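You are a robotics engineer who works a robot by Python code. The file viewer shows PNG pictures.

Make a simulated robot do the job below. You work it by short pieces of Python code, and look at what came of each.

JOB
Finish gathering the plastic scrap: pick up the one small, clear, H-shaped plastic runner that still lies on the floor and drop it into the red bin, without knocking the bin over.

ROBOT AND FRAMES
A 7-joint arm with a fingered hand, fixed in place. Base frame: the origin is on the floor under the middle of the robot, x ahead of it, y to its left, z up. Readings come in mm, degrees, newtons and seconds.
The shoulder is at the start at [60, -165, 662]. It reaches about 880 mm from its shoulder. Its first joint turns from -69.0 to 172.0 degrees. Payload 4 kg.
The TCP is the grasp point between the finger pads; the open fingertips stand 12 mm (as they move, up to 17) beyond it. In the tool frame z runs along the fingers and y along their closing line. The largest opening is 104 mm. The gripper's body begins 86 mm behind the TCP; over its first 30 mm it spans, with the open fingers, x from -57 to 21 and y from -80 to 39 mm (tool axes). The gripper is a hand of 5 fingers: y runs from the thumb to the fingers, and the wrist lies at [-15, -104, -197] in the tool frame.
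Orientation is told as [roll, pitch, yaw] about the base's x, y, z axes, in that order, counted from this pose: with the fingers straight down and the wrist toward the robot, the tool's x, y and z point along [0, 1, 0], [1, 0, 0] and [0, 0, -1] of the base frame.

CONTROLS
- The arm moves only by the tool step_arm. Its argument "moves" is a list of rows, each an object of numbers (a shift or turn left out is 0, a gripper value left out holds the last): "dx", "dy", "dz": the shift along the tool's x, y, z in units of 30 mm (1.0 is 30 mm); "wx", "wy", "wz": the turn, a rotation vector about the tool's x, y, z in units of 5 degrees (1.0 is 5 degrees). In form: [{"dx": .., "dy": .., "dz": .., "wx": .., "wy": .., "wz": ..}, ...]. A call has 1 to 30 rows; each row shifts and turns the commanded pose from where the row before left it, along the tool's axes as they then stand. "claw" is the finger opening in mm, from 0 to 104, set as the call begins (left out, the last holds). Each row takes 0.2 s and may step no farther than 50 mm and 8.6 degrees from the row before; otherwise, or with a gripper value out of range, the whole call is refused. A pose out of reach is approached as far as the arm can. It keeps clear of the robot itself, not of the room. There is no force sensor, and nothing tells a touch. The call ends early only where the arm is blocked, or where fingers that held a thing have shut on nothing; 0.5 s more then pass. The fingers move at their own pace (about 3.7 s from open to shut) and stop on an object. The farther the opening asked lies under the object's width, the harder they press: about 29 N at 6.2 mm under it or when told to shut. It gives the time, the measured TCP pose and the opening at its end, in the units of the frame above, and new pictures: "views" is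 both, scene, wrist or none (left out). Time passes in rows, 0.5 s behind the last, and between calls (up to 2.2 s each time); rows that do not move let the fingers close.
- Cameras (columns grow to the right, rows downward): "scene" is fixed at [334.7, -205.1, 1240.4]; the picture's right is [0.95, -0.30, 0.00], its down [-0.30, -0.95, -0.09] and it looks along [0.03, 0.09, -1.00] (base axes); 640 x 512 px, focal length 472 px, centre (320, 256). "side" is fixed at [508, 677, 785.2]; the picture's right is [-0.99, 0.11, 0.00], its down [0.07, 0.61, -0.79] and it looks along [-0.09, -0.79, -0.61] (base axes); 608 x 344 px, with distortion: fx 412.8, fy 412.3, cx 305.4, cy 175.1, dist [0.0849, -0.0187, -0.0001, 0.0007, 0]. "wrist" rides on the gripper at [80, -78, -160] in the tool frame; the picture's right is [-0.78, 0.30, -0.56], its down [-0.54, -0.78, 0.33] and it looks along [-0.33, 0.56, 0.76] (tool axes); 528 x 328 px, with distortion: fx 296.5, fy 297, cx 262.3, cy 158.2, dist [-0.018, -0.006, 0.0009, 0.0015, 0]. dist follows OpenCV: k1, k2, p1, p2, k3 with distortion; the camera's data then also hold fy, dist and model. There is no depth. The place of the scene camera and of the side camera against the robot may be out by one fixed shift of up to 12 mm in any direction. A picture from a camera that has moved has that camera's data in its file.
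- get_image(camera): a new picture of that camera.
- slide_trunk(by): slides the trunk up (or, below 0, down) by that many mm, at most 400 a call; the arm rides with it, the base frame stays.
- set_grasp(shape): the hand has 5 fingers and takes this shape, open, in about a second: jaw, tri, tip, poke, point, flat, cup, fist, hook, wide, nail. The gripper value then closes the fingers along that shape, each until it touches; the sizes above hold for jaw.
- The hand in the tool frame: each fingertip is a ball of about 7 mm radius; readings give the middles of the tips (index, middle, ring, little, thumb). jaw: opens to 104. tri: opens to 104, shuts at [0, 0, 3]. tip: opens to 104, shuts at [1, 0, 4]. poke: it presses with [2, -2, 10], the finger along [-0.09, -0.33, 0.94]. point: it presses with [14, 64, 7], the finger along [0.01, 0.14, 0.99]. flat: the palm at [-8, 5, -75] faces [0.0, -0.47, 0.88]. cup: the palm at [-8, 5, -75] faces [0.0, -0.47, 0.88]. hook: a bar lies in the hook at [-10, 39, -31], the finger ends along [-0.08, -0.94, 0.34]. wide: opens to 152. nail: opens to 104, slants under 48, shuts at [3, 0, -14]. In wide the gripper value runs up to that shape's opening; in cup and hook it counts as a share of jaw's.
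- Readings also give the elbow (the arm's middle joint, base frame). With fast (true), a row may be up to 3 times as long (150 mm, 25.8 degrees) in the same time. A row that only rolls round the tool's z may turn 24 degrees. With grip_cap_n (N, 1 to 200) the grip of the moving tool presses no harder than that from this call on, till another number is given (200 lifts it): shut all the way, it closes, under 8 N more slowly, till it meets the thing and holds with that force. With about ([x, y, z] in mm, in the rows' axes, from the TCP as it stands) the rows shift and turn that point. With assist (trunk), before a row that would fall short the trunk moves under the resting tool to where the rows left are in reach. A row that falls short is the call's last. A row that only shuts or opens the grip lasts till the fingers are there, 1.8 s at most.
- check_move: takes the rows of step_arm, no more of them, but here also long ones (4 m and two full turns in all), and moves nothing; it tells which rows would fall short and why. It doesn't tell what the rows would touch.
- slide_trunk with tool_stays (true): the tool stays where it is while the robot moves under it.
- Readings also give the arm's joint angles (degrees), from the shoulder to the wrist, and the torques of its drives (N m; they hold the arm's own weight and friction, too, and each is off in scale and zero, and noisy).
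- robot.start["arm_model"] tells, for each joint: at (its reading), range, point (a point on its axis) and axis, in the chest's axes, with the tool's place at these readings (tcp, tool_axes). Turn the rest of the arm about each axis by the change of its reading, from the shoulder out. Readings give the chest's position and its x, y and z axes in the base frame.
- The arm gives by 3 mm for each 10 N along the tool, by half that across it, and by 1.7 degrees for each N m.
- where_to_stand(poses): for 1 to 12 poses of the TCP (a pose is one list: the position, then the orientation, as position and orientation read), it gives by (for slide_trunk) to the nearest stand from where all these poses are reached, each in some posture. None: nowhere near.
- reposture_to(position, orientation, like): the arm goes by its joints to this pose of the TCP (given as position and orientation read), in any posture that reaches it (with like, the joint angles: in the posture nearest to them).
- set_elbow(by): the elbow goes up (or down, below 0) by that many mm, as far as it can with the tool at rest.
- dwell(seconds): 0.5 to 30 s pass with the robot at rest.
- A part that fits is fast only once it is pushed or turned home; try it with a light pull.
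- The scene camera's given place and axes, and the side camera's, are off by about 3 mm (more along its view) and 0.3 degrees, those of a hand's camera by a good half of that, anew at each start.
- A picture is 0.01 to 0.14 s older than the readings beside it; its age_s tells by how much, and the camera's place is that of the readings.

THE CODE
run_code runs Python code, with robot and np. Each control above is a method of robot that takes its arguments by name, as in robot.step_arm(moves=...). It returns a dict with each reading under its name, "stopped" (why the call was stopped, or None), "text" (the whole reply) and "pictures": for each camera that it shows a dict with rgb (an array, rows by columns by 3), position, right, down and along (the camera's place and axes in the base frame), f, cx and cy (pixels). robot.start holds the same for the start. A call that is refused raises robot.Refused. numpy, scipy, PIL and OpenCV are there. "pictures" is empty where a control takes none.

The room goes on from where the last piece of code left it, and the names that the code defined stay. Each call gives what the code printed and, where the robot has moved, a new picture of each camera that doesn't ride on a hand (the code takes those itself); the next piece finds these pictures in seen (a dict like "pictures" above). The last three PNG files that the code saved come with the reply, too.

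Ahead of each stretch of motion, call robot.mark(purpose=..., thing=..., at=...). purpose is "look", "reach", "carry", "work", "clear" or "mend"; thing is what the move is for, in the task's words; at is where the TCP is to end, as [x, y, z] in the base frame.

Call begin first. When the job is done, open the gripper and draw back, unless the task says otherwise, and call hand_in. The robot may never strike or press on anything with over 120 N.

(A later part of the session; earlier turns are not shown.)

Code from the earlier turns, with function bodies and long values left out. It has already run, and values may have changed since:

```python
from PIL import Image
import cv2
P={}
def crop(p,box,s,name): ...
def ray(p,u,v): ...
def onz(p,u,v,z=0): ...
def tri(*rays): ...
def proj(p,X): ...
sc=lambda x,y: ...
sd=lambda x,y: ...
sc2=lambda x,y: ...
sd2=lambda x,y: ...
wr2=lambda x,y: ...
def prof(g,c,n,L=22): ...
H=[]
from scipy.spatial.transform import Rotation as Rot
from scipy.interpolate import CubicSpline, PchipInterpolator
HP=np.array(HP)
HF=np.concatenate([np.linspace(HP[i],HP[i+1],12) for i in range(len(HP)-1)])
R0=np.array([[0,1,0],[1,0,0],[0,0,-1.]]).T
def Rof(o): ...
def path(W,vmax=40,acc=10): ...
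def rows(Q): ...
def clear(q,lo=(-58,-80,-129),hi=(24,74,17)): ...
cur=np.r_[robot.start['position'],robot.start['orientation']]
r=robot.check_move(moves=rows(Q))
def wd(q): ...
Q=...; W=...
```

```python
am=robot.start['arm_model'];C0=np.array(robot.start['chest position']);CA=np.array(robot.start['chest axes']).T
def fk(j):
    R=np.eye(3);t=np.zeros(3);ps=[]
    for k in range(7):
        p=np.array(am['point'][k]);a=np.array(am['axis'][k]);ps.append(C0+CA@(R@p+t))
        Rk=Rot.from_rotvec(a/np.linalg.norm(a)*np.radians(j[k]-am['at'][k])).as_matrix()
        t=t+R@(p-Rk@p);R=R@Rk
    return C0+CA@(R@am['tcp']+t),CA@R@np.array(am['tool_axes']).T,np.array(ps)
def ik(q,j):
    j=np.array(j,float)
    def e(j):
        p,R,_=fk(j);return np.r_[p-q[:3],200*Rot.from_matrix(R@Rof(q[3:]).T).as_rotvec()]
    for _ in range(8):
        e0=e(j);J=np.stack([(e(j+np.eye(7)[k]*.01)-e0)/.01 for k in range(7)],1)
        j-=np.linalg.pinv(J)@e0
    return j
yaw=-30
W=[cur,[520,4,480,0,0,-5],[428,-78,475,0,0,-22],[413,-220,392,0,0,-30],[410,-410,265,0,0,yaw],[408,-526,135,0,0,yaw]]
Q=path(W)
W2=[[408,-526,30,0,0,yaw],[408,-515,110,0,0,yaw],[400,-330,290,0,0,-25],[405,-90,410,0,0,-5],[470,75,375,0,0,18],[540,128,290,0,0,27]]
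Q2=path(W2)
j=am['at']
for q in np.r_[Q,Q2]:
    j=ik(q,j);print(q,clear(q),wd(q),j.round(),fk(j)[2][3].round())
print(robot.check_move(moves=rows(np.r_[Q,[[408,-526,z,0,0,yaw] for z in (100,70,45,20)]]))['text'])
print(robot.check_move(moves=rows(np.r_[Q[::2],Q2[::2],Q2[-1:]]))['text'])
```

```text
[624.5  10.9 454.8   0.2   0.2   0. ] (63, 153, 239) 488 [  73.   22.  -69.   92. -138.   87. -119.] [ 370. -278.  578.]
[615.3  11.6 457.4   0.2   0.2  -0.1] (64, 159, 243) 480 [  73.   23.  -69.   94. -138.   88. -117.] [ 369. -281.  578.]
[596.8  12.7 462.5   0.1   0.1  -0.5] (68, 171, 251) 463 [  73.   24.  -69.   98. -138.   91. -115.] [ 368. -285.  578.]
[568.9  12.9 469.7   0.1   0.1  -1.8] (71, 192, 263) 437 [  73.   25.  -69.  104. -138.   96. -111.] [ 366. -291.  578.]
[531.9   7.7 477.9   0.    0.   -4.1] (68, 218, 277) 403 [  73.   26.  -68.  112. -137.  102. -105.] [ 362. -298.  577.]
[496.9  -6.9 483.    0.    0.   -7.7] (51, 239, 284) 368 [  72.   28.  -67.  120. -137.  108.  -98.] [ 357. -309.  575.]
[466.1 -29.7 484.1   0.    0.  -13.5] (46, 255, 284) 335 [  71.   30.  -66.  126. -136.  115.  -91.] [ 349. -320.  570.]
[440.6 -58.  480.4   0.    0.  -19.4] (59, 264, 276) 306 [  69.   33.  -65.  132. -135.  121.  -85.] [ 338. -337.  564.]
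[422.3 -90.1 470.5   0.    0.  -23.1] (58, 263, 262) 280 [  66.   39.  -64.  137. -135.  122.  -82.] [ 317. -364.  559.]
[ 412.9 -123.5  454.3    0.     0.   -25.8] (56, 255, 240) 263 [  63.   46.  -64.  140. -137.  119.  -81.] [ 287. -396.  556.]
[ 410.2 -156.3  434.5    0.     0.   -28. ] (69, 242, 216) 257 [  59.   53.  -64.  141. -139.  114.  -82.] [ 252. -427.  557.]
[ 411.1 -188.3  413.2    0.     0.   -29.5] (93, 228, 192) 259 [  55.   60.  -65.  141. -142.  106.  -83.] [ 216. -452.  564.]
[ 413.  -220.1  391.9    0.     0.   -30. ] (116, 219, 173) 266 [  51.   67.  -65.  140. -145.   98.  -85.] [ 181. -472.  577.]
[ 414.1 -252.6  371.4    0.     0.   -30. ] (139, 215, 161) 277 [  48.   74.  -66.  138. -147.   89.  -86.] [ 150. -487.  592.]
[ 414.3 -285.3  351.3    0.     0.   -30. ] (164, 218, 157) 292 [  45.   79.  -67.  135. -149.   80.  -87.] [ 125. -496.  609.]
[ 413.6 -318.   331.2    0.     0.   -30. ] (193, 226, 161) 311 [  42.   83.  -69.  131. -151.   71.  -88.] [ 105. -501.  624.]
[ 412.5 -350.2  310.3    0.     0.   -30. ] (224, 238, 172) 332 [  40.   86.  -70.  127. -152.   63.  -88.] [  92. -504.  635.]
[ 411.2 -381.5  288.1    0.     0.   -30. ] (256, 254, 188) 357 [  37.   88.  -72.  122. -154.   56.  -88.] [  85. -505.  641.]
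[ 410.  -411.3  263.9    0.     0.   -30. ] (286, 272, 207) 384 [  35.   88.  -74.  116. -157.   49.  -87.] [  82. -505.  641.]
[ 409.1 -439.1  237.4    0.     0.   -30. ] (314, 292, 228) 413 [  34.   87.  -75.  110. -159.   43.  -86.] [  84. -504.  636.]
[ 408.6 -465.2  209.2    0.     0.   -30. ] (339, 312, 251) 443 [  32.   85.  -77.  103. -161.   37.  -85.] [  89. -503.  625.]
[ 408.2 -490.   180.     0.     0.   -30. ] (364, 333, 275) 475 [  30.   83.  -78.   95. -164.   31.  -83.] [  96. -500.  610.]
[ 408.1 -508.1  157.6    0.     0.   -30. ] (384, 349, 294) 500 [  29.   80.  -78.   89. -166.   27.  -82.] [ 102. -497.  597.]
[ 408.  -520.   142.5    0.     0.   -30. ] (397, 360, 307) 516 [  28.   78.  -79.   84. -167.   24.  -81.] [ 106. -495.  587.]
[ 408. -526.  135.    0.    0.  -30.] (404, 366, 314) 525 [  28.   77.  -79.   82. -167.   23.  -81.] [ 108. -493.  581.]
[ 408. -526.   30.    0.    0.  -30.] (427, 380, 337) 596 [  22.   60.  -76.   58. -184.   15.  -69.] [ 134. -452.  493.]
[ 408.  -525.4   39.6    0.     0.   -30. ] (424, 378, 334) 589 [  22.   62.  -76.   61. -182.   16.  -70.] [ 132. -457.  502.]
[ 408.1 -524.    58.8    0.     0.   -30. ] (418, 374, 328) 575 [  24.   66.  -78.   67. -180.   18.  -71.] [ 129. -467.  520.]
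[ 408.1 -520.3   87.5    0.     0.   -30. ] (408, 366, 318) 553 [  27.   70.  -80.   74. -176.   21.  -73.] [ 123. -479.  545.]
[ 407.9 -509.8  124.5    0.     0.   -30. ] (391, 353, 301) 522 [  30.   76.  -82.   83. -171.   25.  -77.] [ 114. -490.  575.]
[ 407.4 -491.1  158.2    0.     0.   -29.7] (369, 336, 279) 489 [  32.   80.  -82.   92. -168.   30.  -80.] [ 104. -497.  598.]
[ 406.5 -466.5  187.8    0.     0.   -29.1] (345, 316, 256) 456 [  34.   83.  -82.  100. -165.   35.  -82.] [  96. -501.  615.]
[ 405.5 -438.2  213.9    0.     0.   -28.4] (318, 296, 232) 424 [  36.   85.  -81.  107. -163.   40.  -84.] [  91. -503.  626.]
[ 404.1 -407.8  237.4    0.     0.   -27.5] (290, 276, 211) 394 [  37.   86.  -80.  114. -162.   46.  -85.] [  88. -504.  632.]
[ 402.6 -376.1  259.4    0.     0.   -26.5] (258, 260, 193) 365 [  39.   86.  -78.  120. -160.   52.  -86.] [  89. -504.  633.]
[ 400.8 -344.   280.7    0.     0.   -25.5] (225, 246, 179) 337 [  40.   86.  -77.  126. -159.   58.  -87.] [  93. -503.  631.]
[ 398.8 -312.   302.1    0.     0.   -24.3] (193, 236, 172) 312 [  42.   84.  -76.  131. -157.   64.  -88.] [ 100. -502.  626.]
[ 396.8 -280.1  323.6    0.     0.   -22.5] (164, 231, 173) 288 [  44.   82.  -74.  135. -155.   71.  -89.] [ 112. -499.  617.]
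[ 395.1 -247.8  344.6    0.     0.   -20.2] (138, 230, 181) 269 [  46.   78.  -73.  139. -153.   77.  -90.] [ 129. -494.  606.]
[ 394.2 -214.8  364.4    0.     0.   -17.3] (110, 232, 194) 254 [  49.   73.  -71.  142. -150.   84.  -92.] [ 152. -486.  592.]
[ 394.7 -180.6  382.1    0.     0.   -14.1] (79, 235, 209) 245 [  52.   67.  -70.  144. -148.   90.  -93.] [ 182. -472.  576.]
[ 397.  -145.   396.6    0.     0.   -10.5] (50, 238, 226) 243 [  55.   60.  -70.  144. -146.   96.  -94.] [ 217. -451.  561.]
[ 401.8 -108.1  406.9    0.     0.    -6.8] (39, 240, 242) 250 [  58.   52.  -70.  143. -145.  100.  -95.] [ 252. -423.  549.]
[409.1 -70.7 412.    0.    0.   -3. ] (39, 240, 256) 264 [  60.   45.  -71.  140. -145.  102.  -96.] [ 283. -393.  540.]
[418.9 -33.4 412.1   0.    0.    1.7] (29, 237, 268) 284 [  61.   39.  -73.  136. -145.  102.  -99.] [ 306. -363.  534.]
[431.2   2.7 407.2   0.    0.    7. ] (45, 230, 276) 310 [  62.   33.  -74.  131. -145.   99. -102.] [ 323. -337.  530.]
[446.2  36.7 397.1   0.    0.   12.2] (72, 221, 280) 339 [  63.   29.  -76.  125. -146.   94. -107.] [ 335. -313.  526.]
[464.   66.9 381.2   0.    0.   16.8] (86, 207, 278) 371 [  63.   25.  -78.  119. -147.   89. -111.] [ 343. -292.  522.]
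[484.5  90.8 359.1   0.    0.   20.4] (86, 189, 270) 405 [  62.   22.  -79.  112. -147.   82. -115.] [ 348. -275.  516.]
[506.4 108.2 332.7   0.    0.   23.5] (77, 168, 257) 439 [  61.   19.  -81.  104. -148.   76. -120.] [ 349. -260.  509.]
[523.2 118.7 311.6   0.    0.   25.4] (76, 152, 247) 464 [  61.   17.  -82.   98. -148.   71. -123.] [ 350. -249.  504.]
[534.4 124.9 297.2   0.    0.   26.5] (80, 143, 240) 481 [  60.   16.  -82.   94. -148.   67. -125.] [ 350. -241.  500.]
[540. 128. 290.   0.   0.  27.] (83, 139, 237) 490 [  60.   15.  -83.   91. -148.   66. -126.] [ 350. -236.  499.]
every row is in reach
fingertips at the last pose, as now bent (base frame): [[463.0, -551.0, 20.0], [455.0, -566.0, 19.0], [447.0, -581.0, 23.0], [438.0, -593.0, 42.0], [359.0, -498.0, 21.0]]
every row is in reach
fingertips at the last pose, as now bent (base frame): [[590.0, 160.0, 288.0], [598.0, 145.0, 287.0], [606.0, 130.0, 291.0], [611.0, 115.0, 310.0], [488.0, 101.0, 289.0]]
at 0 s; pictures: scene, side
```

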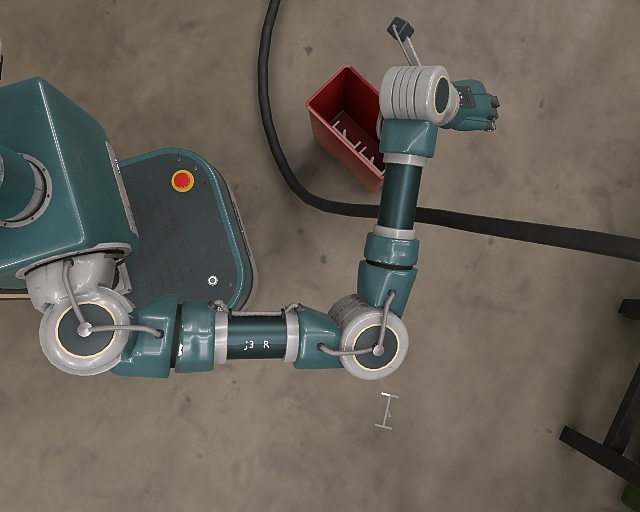

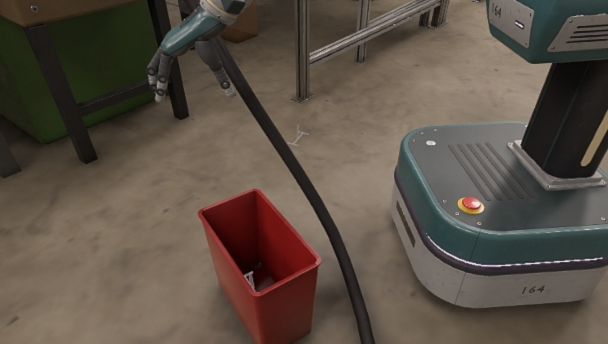

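```python
yaw=-24
W=[cur,[520,4,478,0,0,-5],[428,-78,470,0,0,-20],[416,-220,388,0,0,yaw],[411,-410,260,0,0,yaw],[408,-528,125,0,0,yaw]]
Q=path(W)
print(min(clear(q)[0] for q in Q),min(wd(q) for q in Q))
ck=robot.check_move(moves=rows(np.r_[Q,[[408,-528,z,0,0,yaw] for z in (100,70,45,20)]]))['text'];print(ck)
if ck.startswith('every'):
    robot.mark(purpose='reach',thing='clear H-shaped plastic runner',at=[408,-528,30])
    r=robot.step_arm(moves=rows(Q),claw=44,views='wrist');print(r['text']);cmd=Q[-1].copy()
    r1=robot.get_image(camera='wrist');w1=r1['pictures']['wrist'];crop(w1,(0,0,528,328),2,'a.png')
```

```text
44 255
every row is in reach
fingertips at the last pose, as now bent (base frame): [[465.0, -547.0, 20.0], [459.0, -563.0, 19.0], [452.0, -578.0, 23.0], [444.0, -591.0, 42.0], [356.0, -505.0, 21.0]]
t: 6.5
position: [409.0, -528.4, 126.4]
orientation: [-0.1, -0.1, -24.1]
gripper_width: 44.3
shape: jaw
fingertips: [[5.6, 28.8, 4.2], [-11.2, 29.3, 3.7], [-26.6, 30.4, 1.3], [-42.3, 32.9, -11.4], [0.4, -30.2, 3.9]]
joint angles: [13.7, 75.5, -60.9, 79.5, -163.2, 18.3, -95.2]
joint torques: [5.88, 17.32, 4.59, -0.42, -0.21, -0.13, 0.05]
elbow: [96.3, -486.7, 566.5]
joints allow a turn about the tool's z of: [150.0, -90.0]
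trunk travel left (down, up): [-157.0, 753.0]
chest position: [1.8, -2.5, 662.3]
chest axes: [[1.0, 0.0, -0.0012], [0.0, 1.0, 0.0042], [0.0012, -0.0042, 1.0]]
at 7 s; pictures: scene, side, a.png
```

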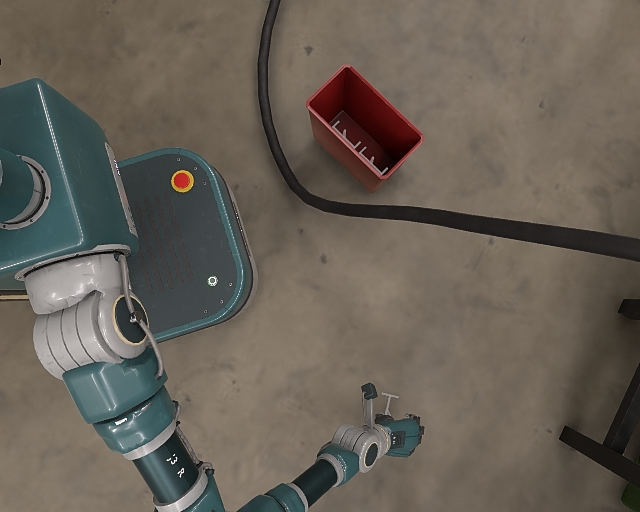

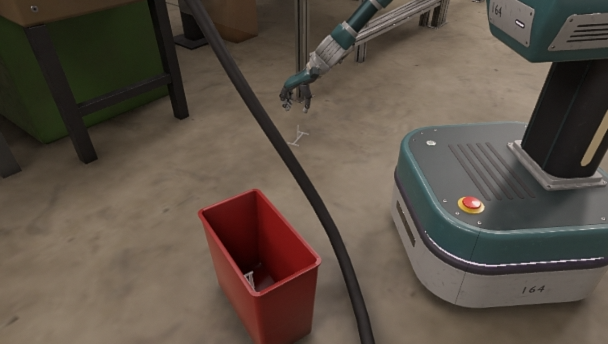

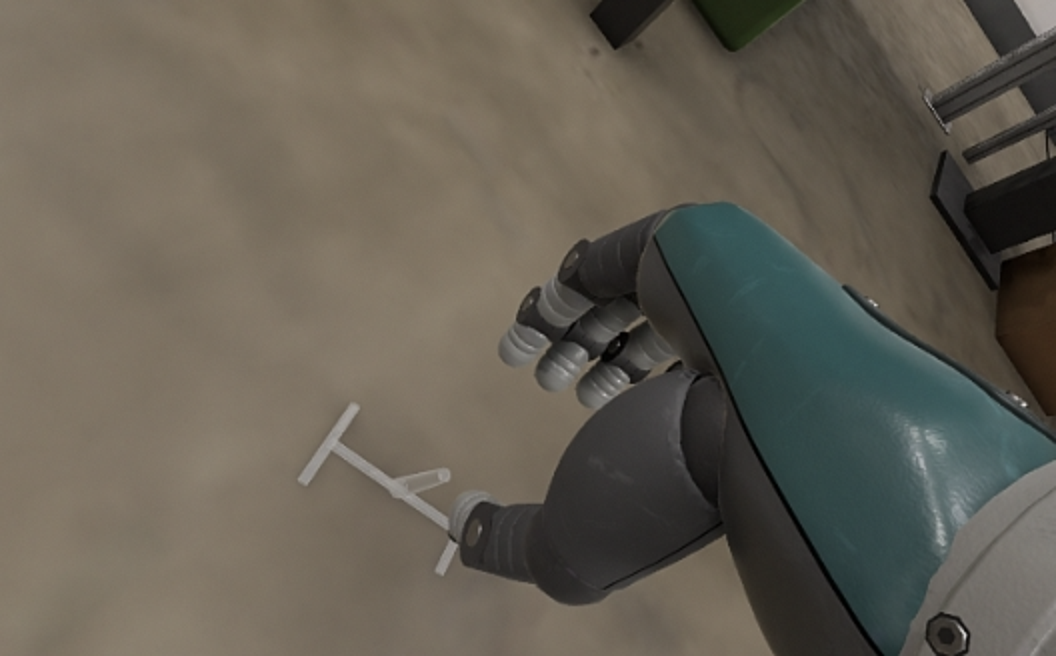

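```python
crop(w1,(135,185,255,300),9,'a.png')
pose=np.r_[r['position'],r['orientation']]
tips=pose[:3]+np.array(r['fingertips'])@Rof(pose[3:]).T
im=cv2.resize(w1['rgb'][120:300,200:360],None,fx=6,fy=6,interpolation=cv2.INTER_CUBIC)
for t,q in zip(tips,proj(w1,tips)):
    dep=(t-w1['position'])@w1['along']
    cv2.circle(im,(int((q[0]-200+.5)*6),int((q[1]-120+.5)*6)),int(7*296.5/dep*6),(255,0,0),1)
Image.fromarray(im).save('b.png')
crop(seen['side'],(265,60,345,160),10,'c.png')
for k,uv in dict(nearJ=(331,444),n1=(356,405),n2=(303,484),base=(396,489),farL=(440,574)).items():
    u,v=np.array(uv)/2-.5
    print(k,onz(w1,u,v,2.5),onz(w1,u,v,10))
```

```text
nearJ [ 424.2 -506.9    2.5] [ 422.7 -504.7   10. ]
n1 [ 444.3 -517.9    2.5] [ 442.4 -515.5   10. ]
n2 [ 405.2 -495.4    2.5] [ 404.3 -493.5   10. ]
base [ 404.  -540.8    2.5] [ 403.1 -537.7   10. ]
farL [ 363.9 -565.3    2.5] [ 364.  -561.5   10. ]
at 7 s; pictures: a.png, b.png, c.png
```

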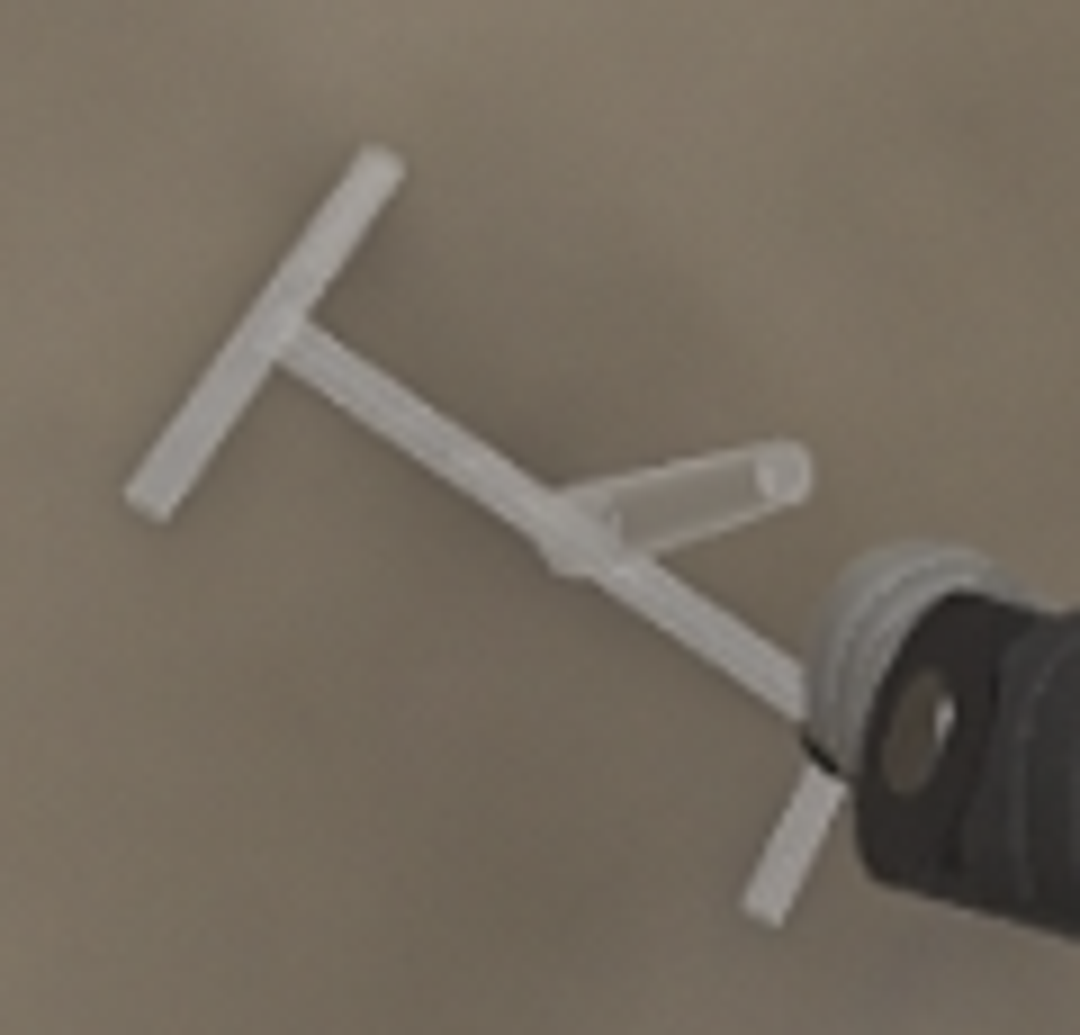

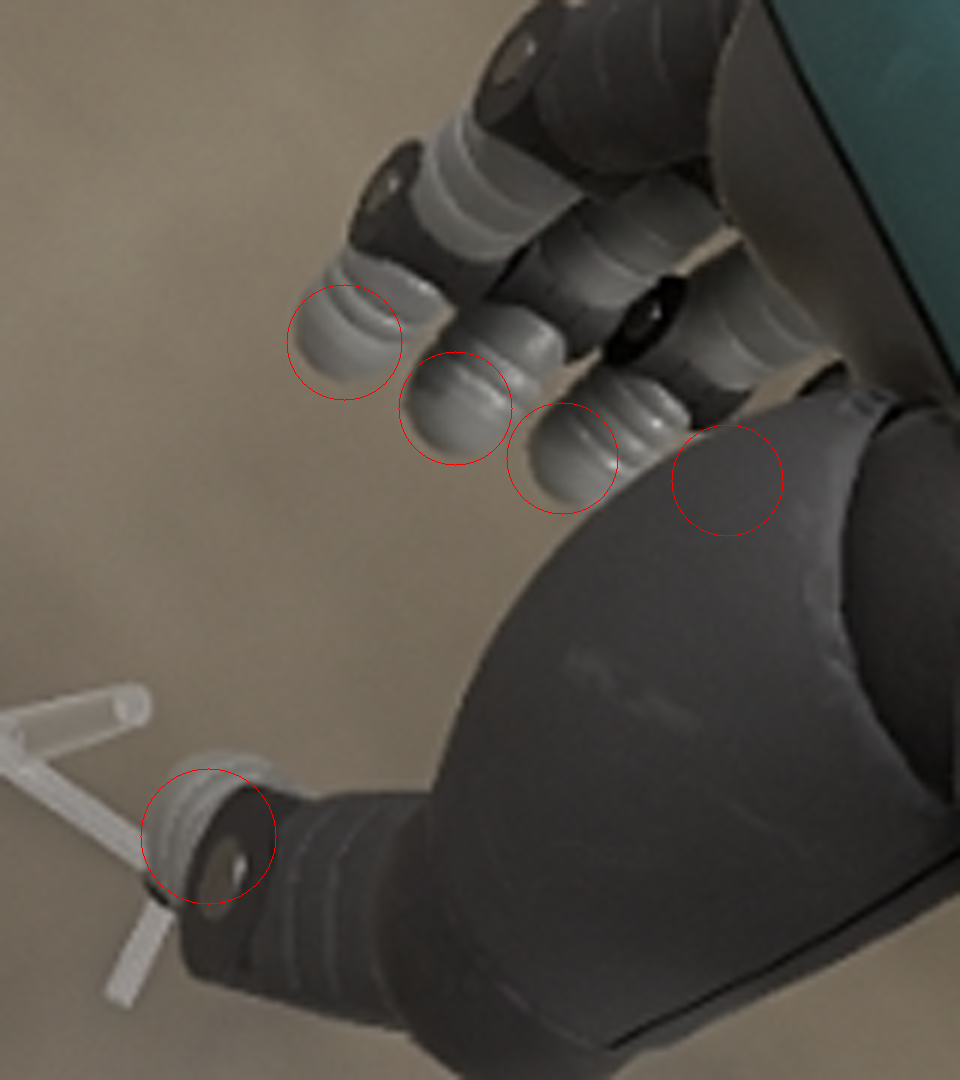

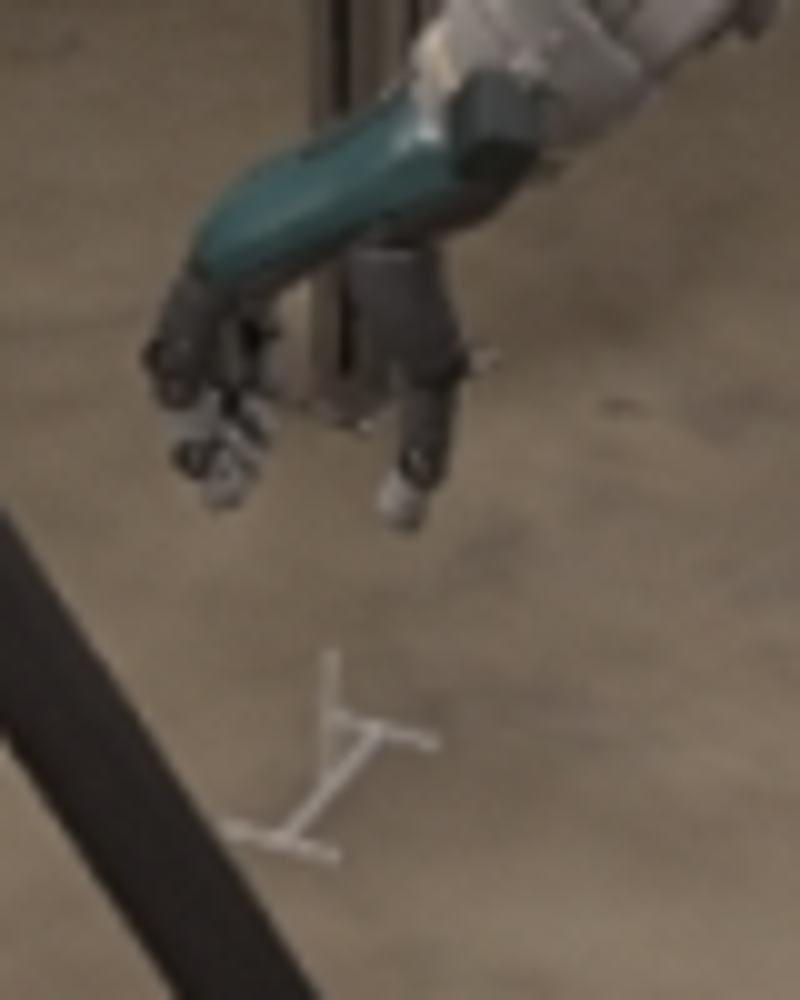

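```python
wc=lambda x,y:(135+x/9-.5,185+y/9-.5)
base=onz(w1,*wc(580,534),2.5)
o,d=ray(w1,*wc(783,472)); t=((base-o)[:2]@d[:2])/(d[:2]@d[:2]);print(base,o+t*d)
b2=onz(w1,*(np.array(wc(580,534))-[1,-1]),2.5);print(b2)
Rg=Rof([0,0,yaw]);G=b2-Rg[:,0]*1.5;G[2]=28;print(G)
off=pose[:3]-cmd[:3];print(off)
Q=path([cmd,[G[0]-off[0],G[1]-off[1],62,0,0,yaw]],vmax=20,acc=8)
print(robot.check_move(moves=rows(np.r_[Q,[[*G,0,0,yaw]]]))['text'])
robot.mark(purpose='reach',thing='clear H-shaped plastic runner',at=G.tolist())
r=robot.step_arm(moves=rows(Q));print(r['text']);cmd=Q[-1].copy()
w2=robot.get_image(camera='wrist')['pictures']['wrist'];crop(w2,(150,150,310,310),6,'a.png')
```

```text
[ 404.2 -542.3    2.5] [ 404.6 -542.2   52.4]
[ 403.2 -541.3    2.5]
[ 402.6 -542.6   28. ]
[ 1.  -0.4  1.4]
every row is in reach
fingertips at the last pose, as now bent (base frame): [[433.0, -550.0, 27.0], [426.0, -565.0, 27.0], [421.0, -580.0, 31.0], [416.0, -595.0, 43.0], [377.0, -531.0, 28.0]]
t: 8.1
position: [404.9, -542.0, 65.9]
orientation: [-0.1, -0.1, -24.1]
gripper_width: 44.3
shape: jaw
fingertips: [[5.6, 28.8, 4.2], [-11.2, 29.3, 3.7], [-26.6, 30.4, 1.3], [-42.3, 32.9, -11.4], [0.4, -30.2, 3.9]]
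joint angles: [6.0, 63.8, -48.2, 64.5, -156.2, 12.4, -113.0]
joint torques: [6.07, 17.97, 4.67, -0.73, -0.15, -0.3, 0.12]
elbow: [88.0, -466.9, 497.9]
joints allow a turn about the tool's z of: [20.0, -60.0]
trunk travel left (down, up): [-157.0, 753.0]
chest position: [-0.7, -2.5, 661.8]
chest axes: [[1.0, 0.0, -0.0011], [0.0, 1.0, 0.0042], [0.0011, -0.0042, 1.0]]
at 8 s; pictures: scene, side, a.png
```

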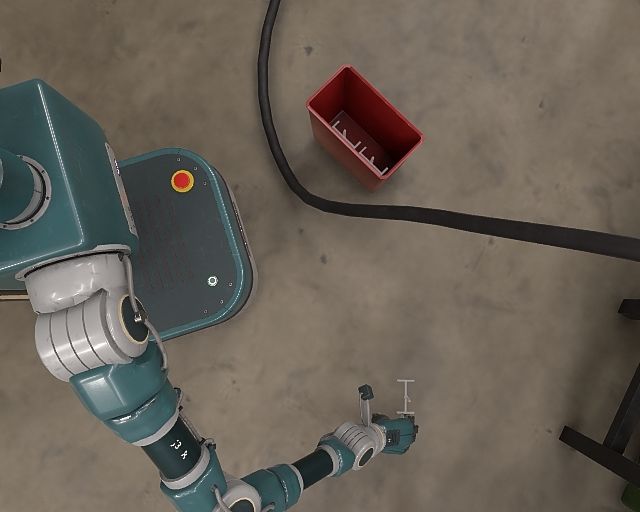

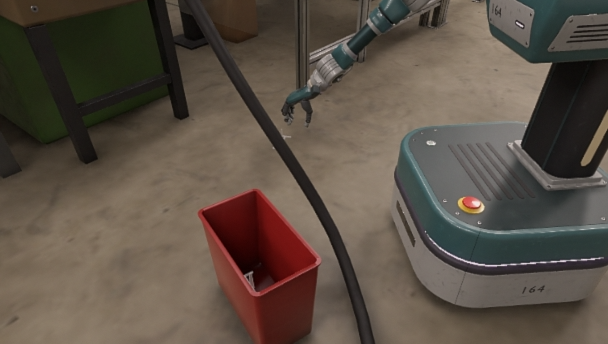

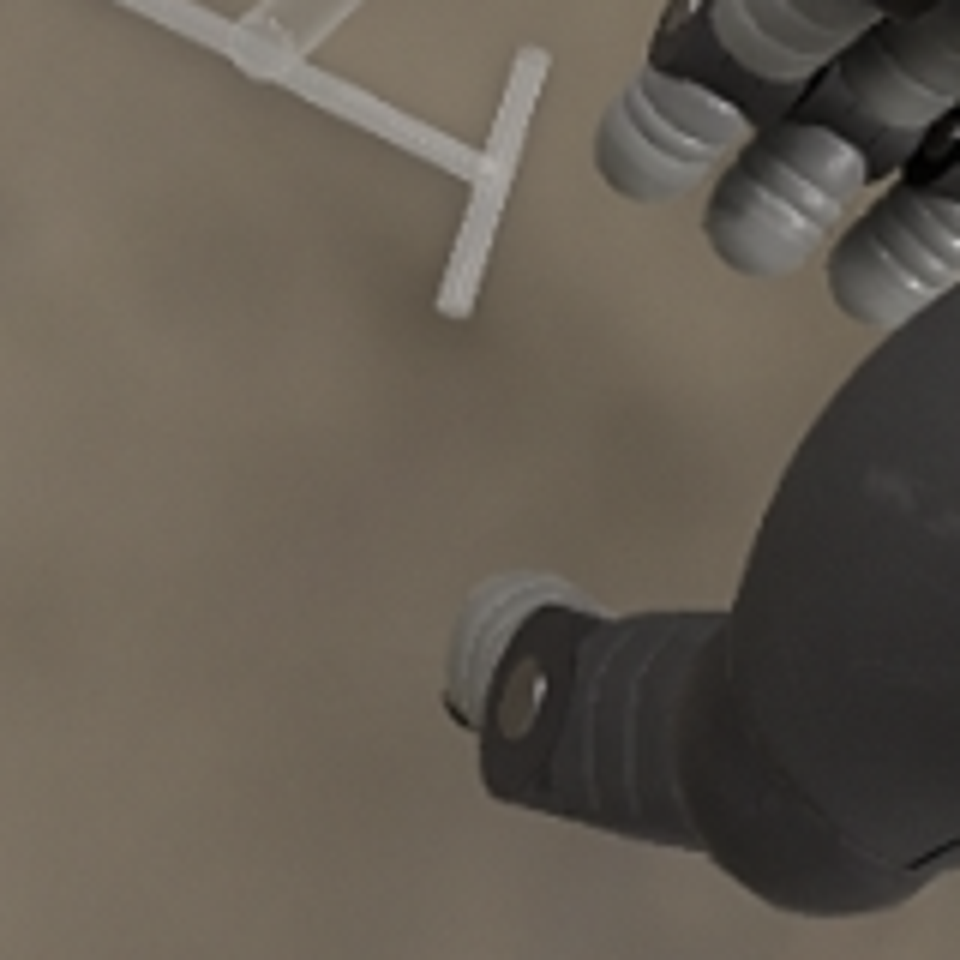

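```python
r3=robot.get_image(camera='wrist');w3=r3['pictures']['wrist'];print(r3['text'])
crop(w2,(130,100,270,220),7,'a.png');crop(w3,(130,100,270,220),7,'b.png')
s3=robot.get_image(camera='scene')['pictures']['scene']
crop(s3,(350,365,440,460),10,'c.png')
```

```text
taken
at 8 s; pictures: a.png, b.png, c.png
```

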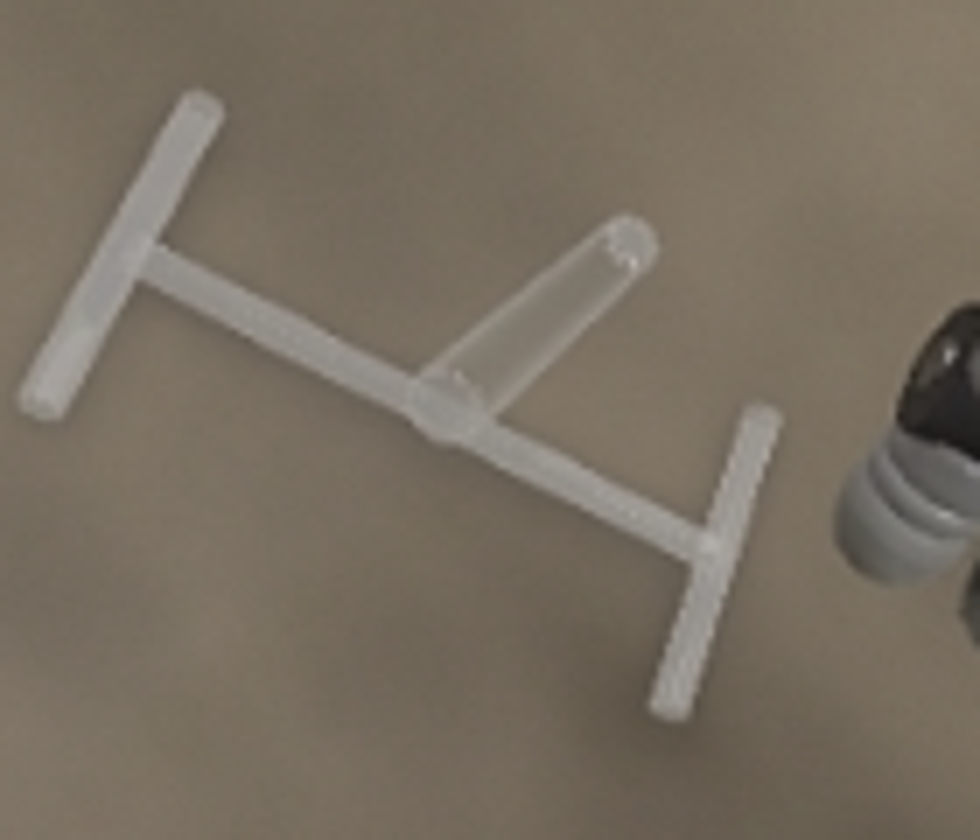

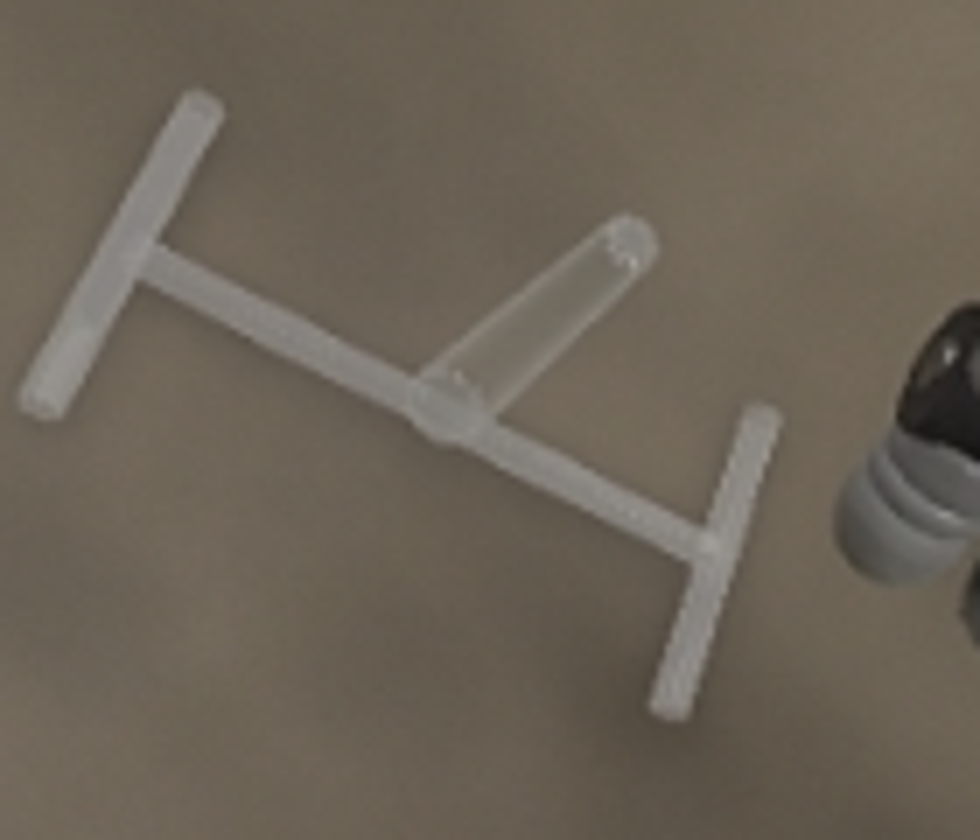

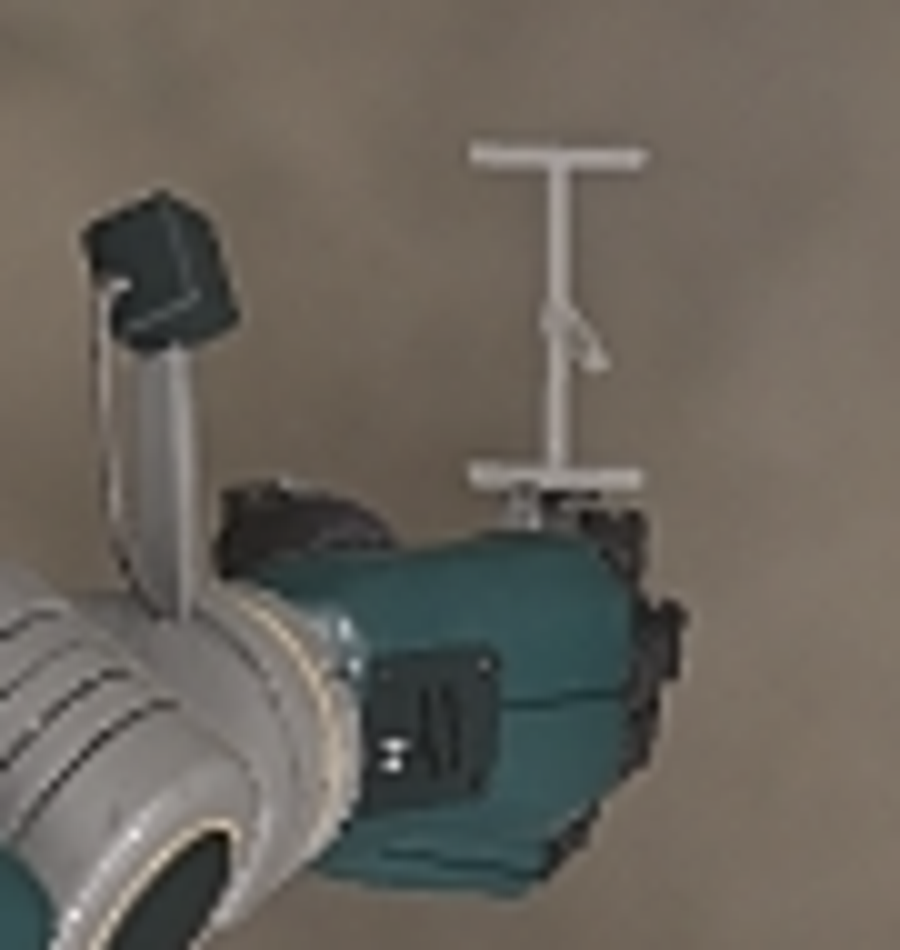

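```python
wc=lambda x,y:np.array((130+x/7-.5,100+y/7-.5))
a=onz(w3,*wc(127,250),2.5);b=onz(w3,*wc(718,558),2.5);base=(a+b)/2
print(a,b,base,np.linalg.norm(a-b),np.degrees(np.arctan2(*(a-b)[1::-1])),onz(w3,*wc(445,412),2.5))
o,d=ray(w3,*wc(630,243)); t=((base-o)[:2]@d[:2])/(d[:2]@d[:2]);print(o+t*d)
print('scene',onz(P['scene'],350+55.8-.5,365+31.7-.5,2)-np.array([410,-528.5,2])+[404.2,-542.3,0])
b2=onz(w3,*(proj(w3,base)[0]-[1,-1]),2.5)
yaw=-18;Rg=Rof([0,0,yaw]);G=b2-Rg[:,0]*1.5;G[2]=28;print(G)
pose=np.r_[r['position'],r['orientation']]
print(w3['position'],pose[:3]+Rof(pose[3:])@[80,-78,-160])
m=G-Rg[:,0]*28-Rg[:,1]*6;m[2]=60
m2=G-Rg[:,0]*6;m2[2]=44
Q=path([cmd,[*m,0,0,-20],[*m2,0,0,yaw],[G[0]-1.5,G[1],G[2]-1,0,0,yaw]],vmax=14,acc=6)
for q in Q: print(q,(np.r_[base[:2],54]-q[:3])@Rof(q[3:]))
print(robot.check_move(moves=rows(Q))['text'])
```

```text
[ 475.1 -483.     2.5] [ 449.2 -559.4    2.5] [ 462.2 -521.2    2.5] 80.69368028223607 71.28143617467902 [ 462.5 -521.9    2.5]
[ 462.3 -521.1   54.3]
scene [ 462.  -523.1    0. ]
[ 460.7 -521.8   28. ]
[ 365.9 -436.4  226.9] [ 366.2 -436.8  225.6]
[ 401.6 -542.2   62.     0.     0.   -24. ] [43.8 46.8  8. ]
[ 406.6 -543.9   62.4    0.     0.   -23.6] [43.  41.9  8.4]
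[ 416.7 -547.1   63.1    0.     0.   -22.7] [41.5 32.   9.1]
[ 428.8 -549.7   63.2    0.     0.   -21.7] [38.8 20.6  9.2]
[ 440.9 -549.1   61.8    0.     0.   -20.6] [33.6 10.2  7.8]
[ 450.5 -542.8   57.6    0.     0.   -19.4] [24.3  3.8  3.6]
[ 456.2 -534.    51.3    0.     0.   -18.4] [14.   1.6 -2.7]
[ 459.1 -526.4   42.1    0.     0.   -18. ] [  5.9   1.3 -11.9]
[ 459.4 -522.9   32.2    0.     0.   -18. ] [  2.5   2.1 -21.8]
[ 459.2 -521.8   27.     0.     0.   -18. ] [  1.5   2.7 -27. ]
every row is in reach
fingertips at the last pose, as now bent (base frame): [[490.0, -526.0, 26.0], [485.0, -542.0, 26.0], [481.0, -558.0, 30.0], [478.0, -572.0, 42.0], [432.0, -513.0, 27.0]]
at 8 s; pictures: scene, side
```

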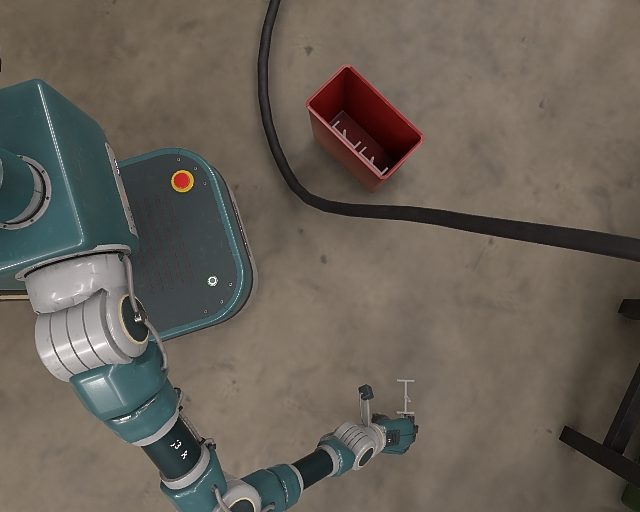

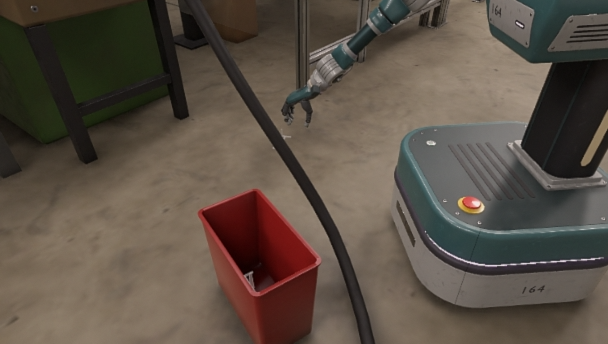

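```python
robot.mark(purpose='reach',thing='clear H-shaped plastic runner',at=G.tolist())
r=robot.step_arm(moves=rows(Q),claw=32);print(r['text']);cmd=Q[-1].copy()
w4=robot.get_image(camera='wrist')['pictures']['wrist'];crop(w4,(150,150,310,310),6,'a.png')
```

```text
t: 11.0
position: [462.7, -522.6, 31.0]
orientation: [-0.1, -0.3, -17.8]
gripper_width: 33.0
shape: jaw
fingertips: [[7.0, 23.3, 4.1], [-11.5, 23.2, 4.0], [-27.6, 23.5, -0.2], [-43.3, 24.7, -12.2], [0.1, -24.0, 2.3]]
joint angles: [28.8, 54.6, -77.0, 45.8, -133.9, 2.6, -129.9]
joint torques: [9.31, 13.64, 3.25, -1.99, 0.08, -0.77, 0.11]
elbow: [167.8, -434.6, 478.8]
joints allow a turn about the tool's z of: [0.0, 0.0]
trunk travel left (down, up): [-157.0, 753.0]
chest position: [-0.3, -2.3, 661.7]
chest axes: [[1.0, 0.0, -0.0016], [0.0, 1.0, 0.004], [0.0016, -0.004, 1.0]]
at 11 s; pictures: scene, side, a.png
```

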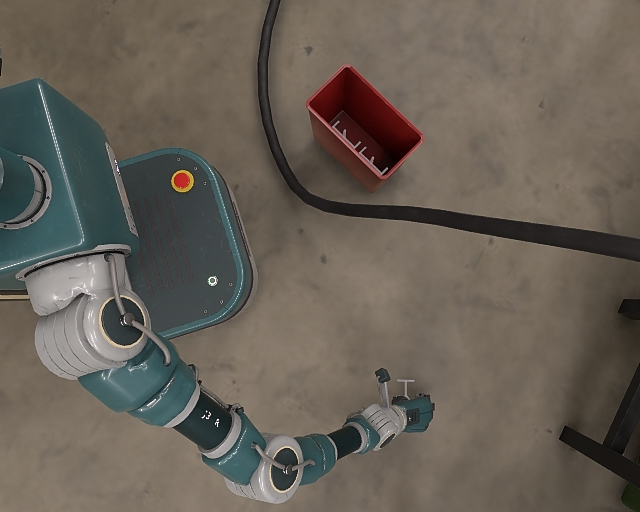

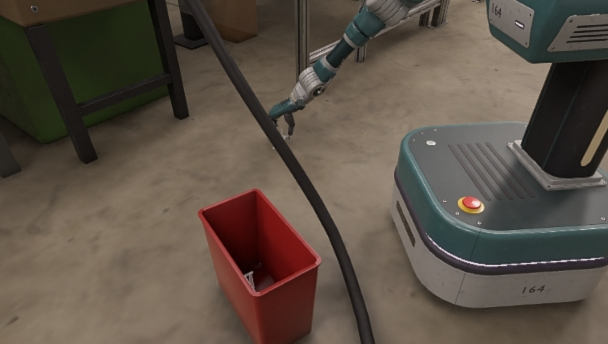

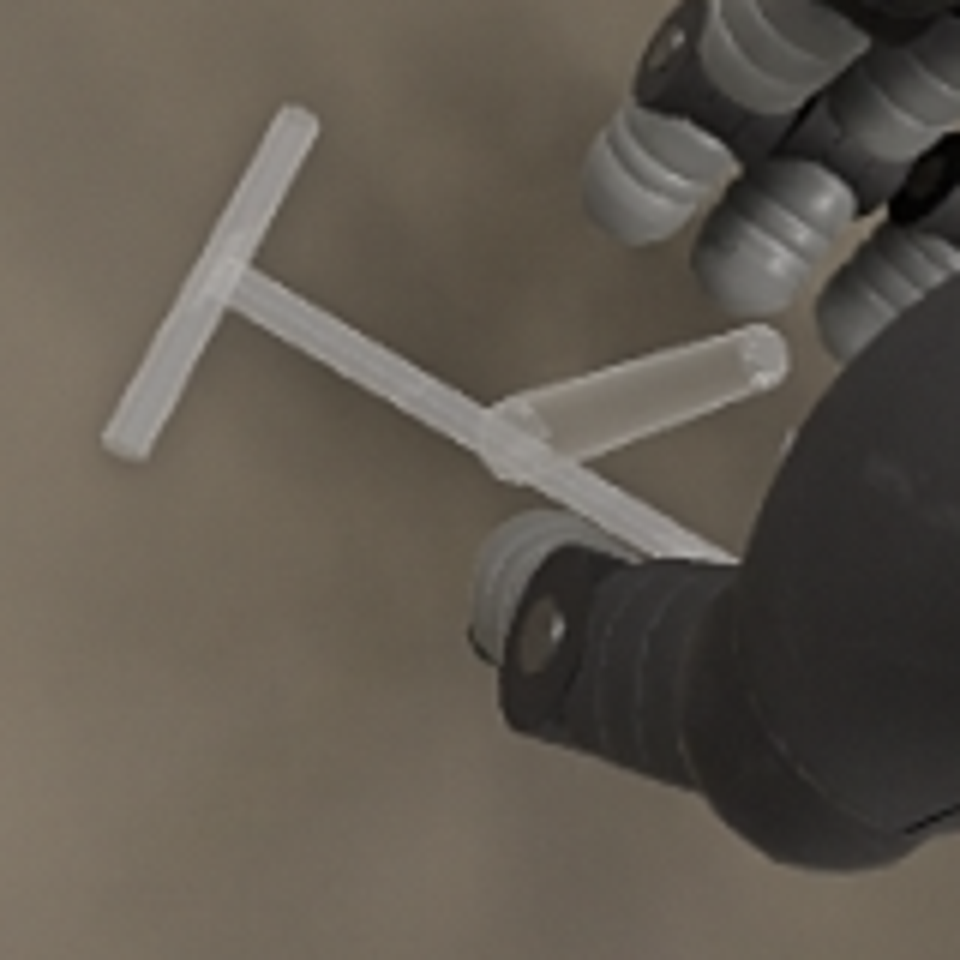

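```python
w4c=lambda x,y:np.array((150+x/6-.5,150+y/6-.5))
pose=np.r_[r['position'],r['orientation']]
b4=onz(w4,*w4c(514,447),2.5);print(b4,(b4-pose[:3])@Rof(pose[3:]))
print(tri(ray(w4,*w4c(764,356)),ray(w3,*wc(630,243))),tri(ray(w4,*w4c(215,275)),ray(w3,*wc(127,250))))
binc=np.array([543,131,228.])
W2=[cmd,[cmd[0]-3,cmd[1]+8,105,0,0,-18],[432,-340,285,0,0,-18],[428,-110,440,0,0,-12],[450,30,420,0,0,5],[520,115,335,0,0,22],[542,131,250,0,0,28]]
Q2=path(W2,vmax=38,acc=9)
j=r['joint angles']
for q in Q2:
    j=ik(q,j);print(q,clear(q,lo=(-58,-60,-129),hi=(24,60,12)),clear(q,lo=(-45,-25,-30),hi=(45,25,35))[0],wd(q),j.round(),fk(j)[2][3].round())
print(len(Q2)-1)
print(robot.check_move(moves=rows(Q2)[:30])['text'])
```

```text
[ 461.3 -522.9    2.5] [-0.7 -1.4 28.5]
(array([ 460. , -519. ,   58.4]), [np.float64(0.0), np.float64(0.0)]) (array([ 473.1, -482. ,    6.3]), [np.float64(0.2), np.float64(0.2)])
[ 459.2 -521.8   27.     0.     0.   -18. ] (429, 380, 334) 453 628 [  30.   54.  -81.   44. -132.    1. -129.] [ 172. -428.  476.]
[ 458.9 -521.6   35.8    0.     0.   -18. ] (426, 378, 332) 449 621 [  28.   55.  -76.   47. -133.    3. -130.] [ 163. -435.  481.]
[ 458.4 -520.9   53.4    0.     0.   -18. ] (420, 374, 326) 442 609 [  25.   58.  -70.   53. -136.    7. -131.] [ 149. -446.  490.]
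[ 457.5 -518.7   79.7    0.     0.   -18. ] (410, 367, 317) 430 590 [  22.   63.  -64.   61. -139.   11. -129.] [ 133. -459.  506.]
[ 455.6 -511.   113.9    0.     0.   -18. ] (394, 355, 302) 410 562 [  18.   68.  -58.   71. -143.   16. -125.] [ 116. -473.  528.]
[ 452.5 -494.8  147.1    0.     0.   -18. ] (372, 338, 282) 383 531 [  15.   72.  -54.   80. -147.   22. -120.] [ 103. -484.  550.]
[ 448.7 -472.1  176.2    0.     0.   -18. ] (345, 317, 258) 353 498 [  13.   76.  -51.   89. -150.   27. -115.] [  94. -492.  570.]
[ 444.8 -445.7  202.     0.     0.   -18. ] (316, 295, 234) 321 466 [  12.   79.  -49.   97. -152.   32. -110.] [  89. -496.  586.]
[ 440.8 -417.3  225.6    0.     0.   -18. ] (284, 274, 211) 289 435 [  12.   81.  -48.  105. -154.   38. -106.] [  87. -499.  598.]
[ 437.1 -387.9  248.     0.     0.   -18. ] (251, 255, 191) 257 405 [  12.   82.  -47.  112. -154.   44. -104.] [  87. -500.  604.]
[ 433.8 -358.4  270.4    0.     0.   -18. ] (219, 238, 175) 226 376 [  14.   82.  -46.  118. -154.   50. -103.] [  88. -500.  606.]
[ 431.1 -329.6  293.6    0.     0.   -18. ] (189, 226, 164) 194 350 [  16.   81.  -45.  123. -153.   57. -103.] [  92. -499.  602.]
[ 429.  -301.5  317.9    0.     0.   -17.8] (162, 217, 160) 164 326 [  18.   79.  -44.  128. -151.   65. -103.] [  98. -497.  593.]
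[ 427.5 -273.8  342.7    0.     0.   -17.4] (138, 213, 161) 136 305 [  22.   76.  -43.  132. -149.   73. -104.] [ 109. -492.  580.]
[ 426.6 -245.8  367.     0.     0.   -16.8] (118, 213, 169) 112 288 [  26.   72.  -42.  136. -147.   81. -105.] [ 126. -484.  561.]
[ 426.2 -216.8  390.2    0.     0.   -16. ] (96, 215, 182) 89 275 [  31.   66.  -42.  138. -146.   90. -106.] [ 151. -470.  539.]
[ 426.3 -185.9  410.9    0.     0.   -15. ] (71, 220, 198) 67 268 [  36.   59.  -43.  139. -145.   99. -107.] [ 184. -449.  519.]
[ 426.8 -152.8  427.6    0.     0.   -13.7] (51, 227, 216) 57 266 [  41.   51.  -45.  140. -146.  107. -107.] [ 220. -421.  503.]
[ 427.8 -117.4  438.6    0.     0.   -12.3] (47, 235, 235) 62 270 [  46.   43.  -48.  139. -147.  113. -106.] [ 254. -388.  493.]
[429.1 -80.5 442.7   0.    0.   -9.9] (54, 242, 254) 70 279 [  49.   36.  -52.  137. -148.  116. -105.] [ 281. -355.  486.]
[431.9 -43.6 440.6   0.    0.   -5.7] (52, 246, 270) 69 292 [  51.   31.  -55.  135. -150.  116. -107.] [ 300. -327.  482.]
[437.8  -7.7 433.4   0.    0.   -0.5] (54, 244, 283) 68 311 [  52.   27.  -59.  131. -151.  113. -109.] [ 312. -303.  479.]
[448.3  26.  421.8   0.    0.    4.4] (71, 238, 290) 76 334 [  53.   23.  -61.  126. -152.  109. -112.] [ 320. -283.  476.]
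[464.2  55.6 406.2   0.    0.    9. ] (91, 226, 290) 91 363 [  53.   20.  -64.  121. -153.  103. -115.] [ 326. -267.  474.]
[483.6  80.6 386.8   0.    0.   13.8] (99, 210, 285) 99 394 [  53.   18.  -66.  114. -154.   96. -120.] [ 329. -254.  473.]
[503.5 100.8 362.9   0.    0.   18.4] (96, 190, 275) 107 425 [  53.   16.  -68.  107. -154.   88. -125.] [ 330. -244.  470.]
[520.7 115.5 333.5   0.    0.   22.1] (94, 169, 261) 118 454 [  52.   15.  -69.  100. -154.   80. -129.] [ 329. -235.  465.]
[531.7 124.1 301.3   0.    0.   24.9] (95, 148, 244) 126 477 [  51.   14.  -71.   95. -154.   74. -132.] [ 325. -229.  458.]
[537.4 128.  275.8   0.    0.   26.6] (97, 132, 231) 132 493 [  50.   13.  -72.   91. -155.   69. -134.] [ 321. -225.  452.]
[540.5 130.1 258.6   0.    0.   27.6] (99, 122, 222) 136 503 [  49.   13.  -73.   88. -155.   66. -135.] [ 319. -222.  448.]
[542. 131. 250.   0.   0.  28.] (100, 117, 218) 137 509 [  49.   12.  -73.   86. -155.   64. -136.] [ 317. -220.  446.]
30
every row is in reach
fingertips at the last pose, as now bent (base frame): [[561.0, 147.0, 247.0], [569.0, 132.0, 247.0], [576.0, 118.0, 251.0], [585.0, 105.0, 263.0], [522.0, 119.0, 248.0]]
at 11 s; pictures: scene, side
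```

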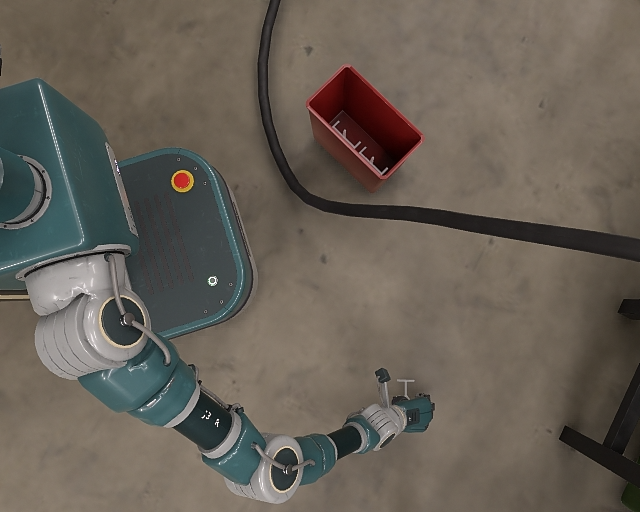

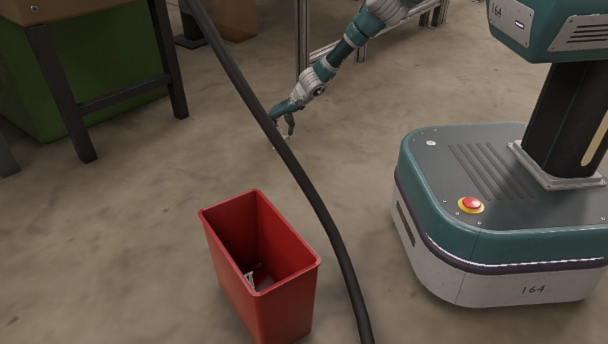

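```python
robot.mark(purpose='reach',thing='clear H-shaped plastic runner',at=G.tolist())
r=robot.step_arm(moves=[{'dx':0}],claw=0,grip_cap_n=10);print(r['text'])
w5=robot.get_image(camera='wrist')['pictures']['wrist'];crop(w5,(150,150,310,310),6,'a.png')
```

```text
t: 13.3
position: [462.5, -522.8, 30.9]
orientation: [-0.1, -0.3, -17.8]
gripper_width: 2.5
shape: jaw
fingertips: [[5.8, 7.2, 3.8], [-11.3, 6.2, 3.4], [-26.8, 1.5, 1.0], [-42.0, 4.5, -11.8], [-1.6, -6.6, 1.4]]
joint angles: [28.9, 54.6, -77.2, 45.7, -133.9, 2.5, -129.9]
joint torques: [9.46, 13.2, 3.89, -2.3, 0.05, -0.63, 0.11]
elbow: [167.8, -434.6, 478.8]
joints allow a turn about the tool's z of: [0.0, 0.0]
trunk travel left (down, up): [-157.0, 753.0]
chest position: [-0.3, -2.3, 661.7]
chest axes: [[1.0, 0.0, -0.0016], [0.0, 1.0, 0.0039], [0.0016, -0.0039, 1.0]]
at 13 s; pictures: scene, side, a.png
```

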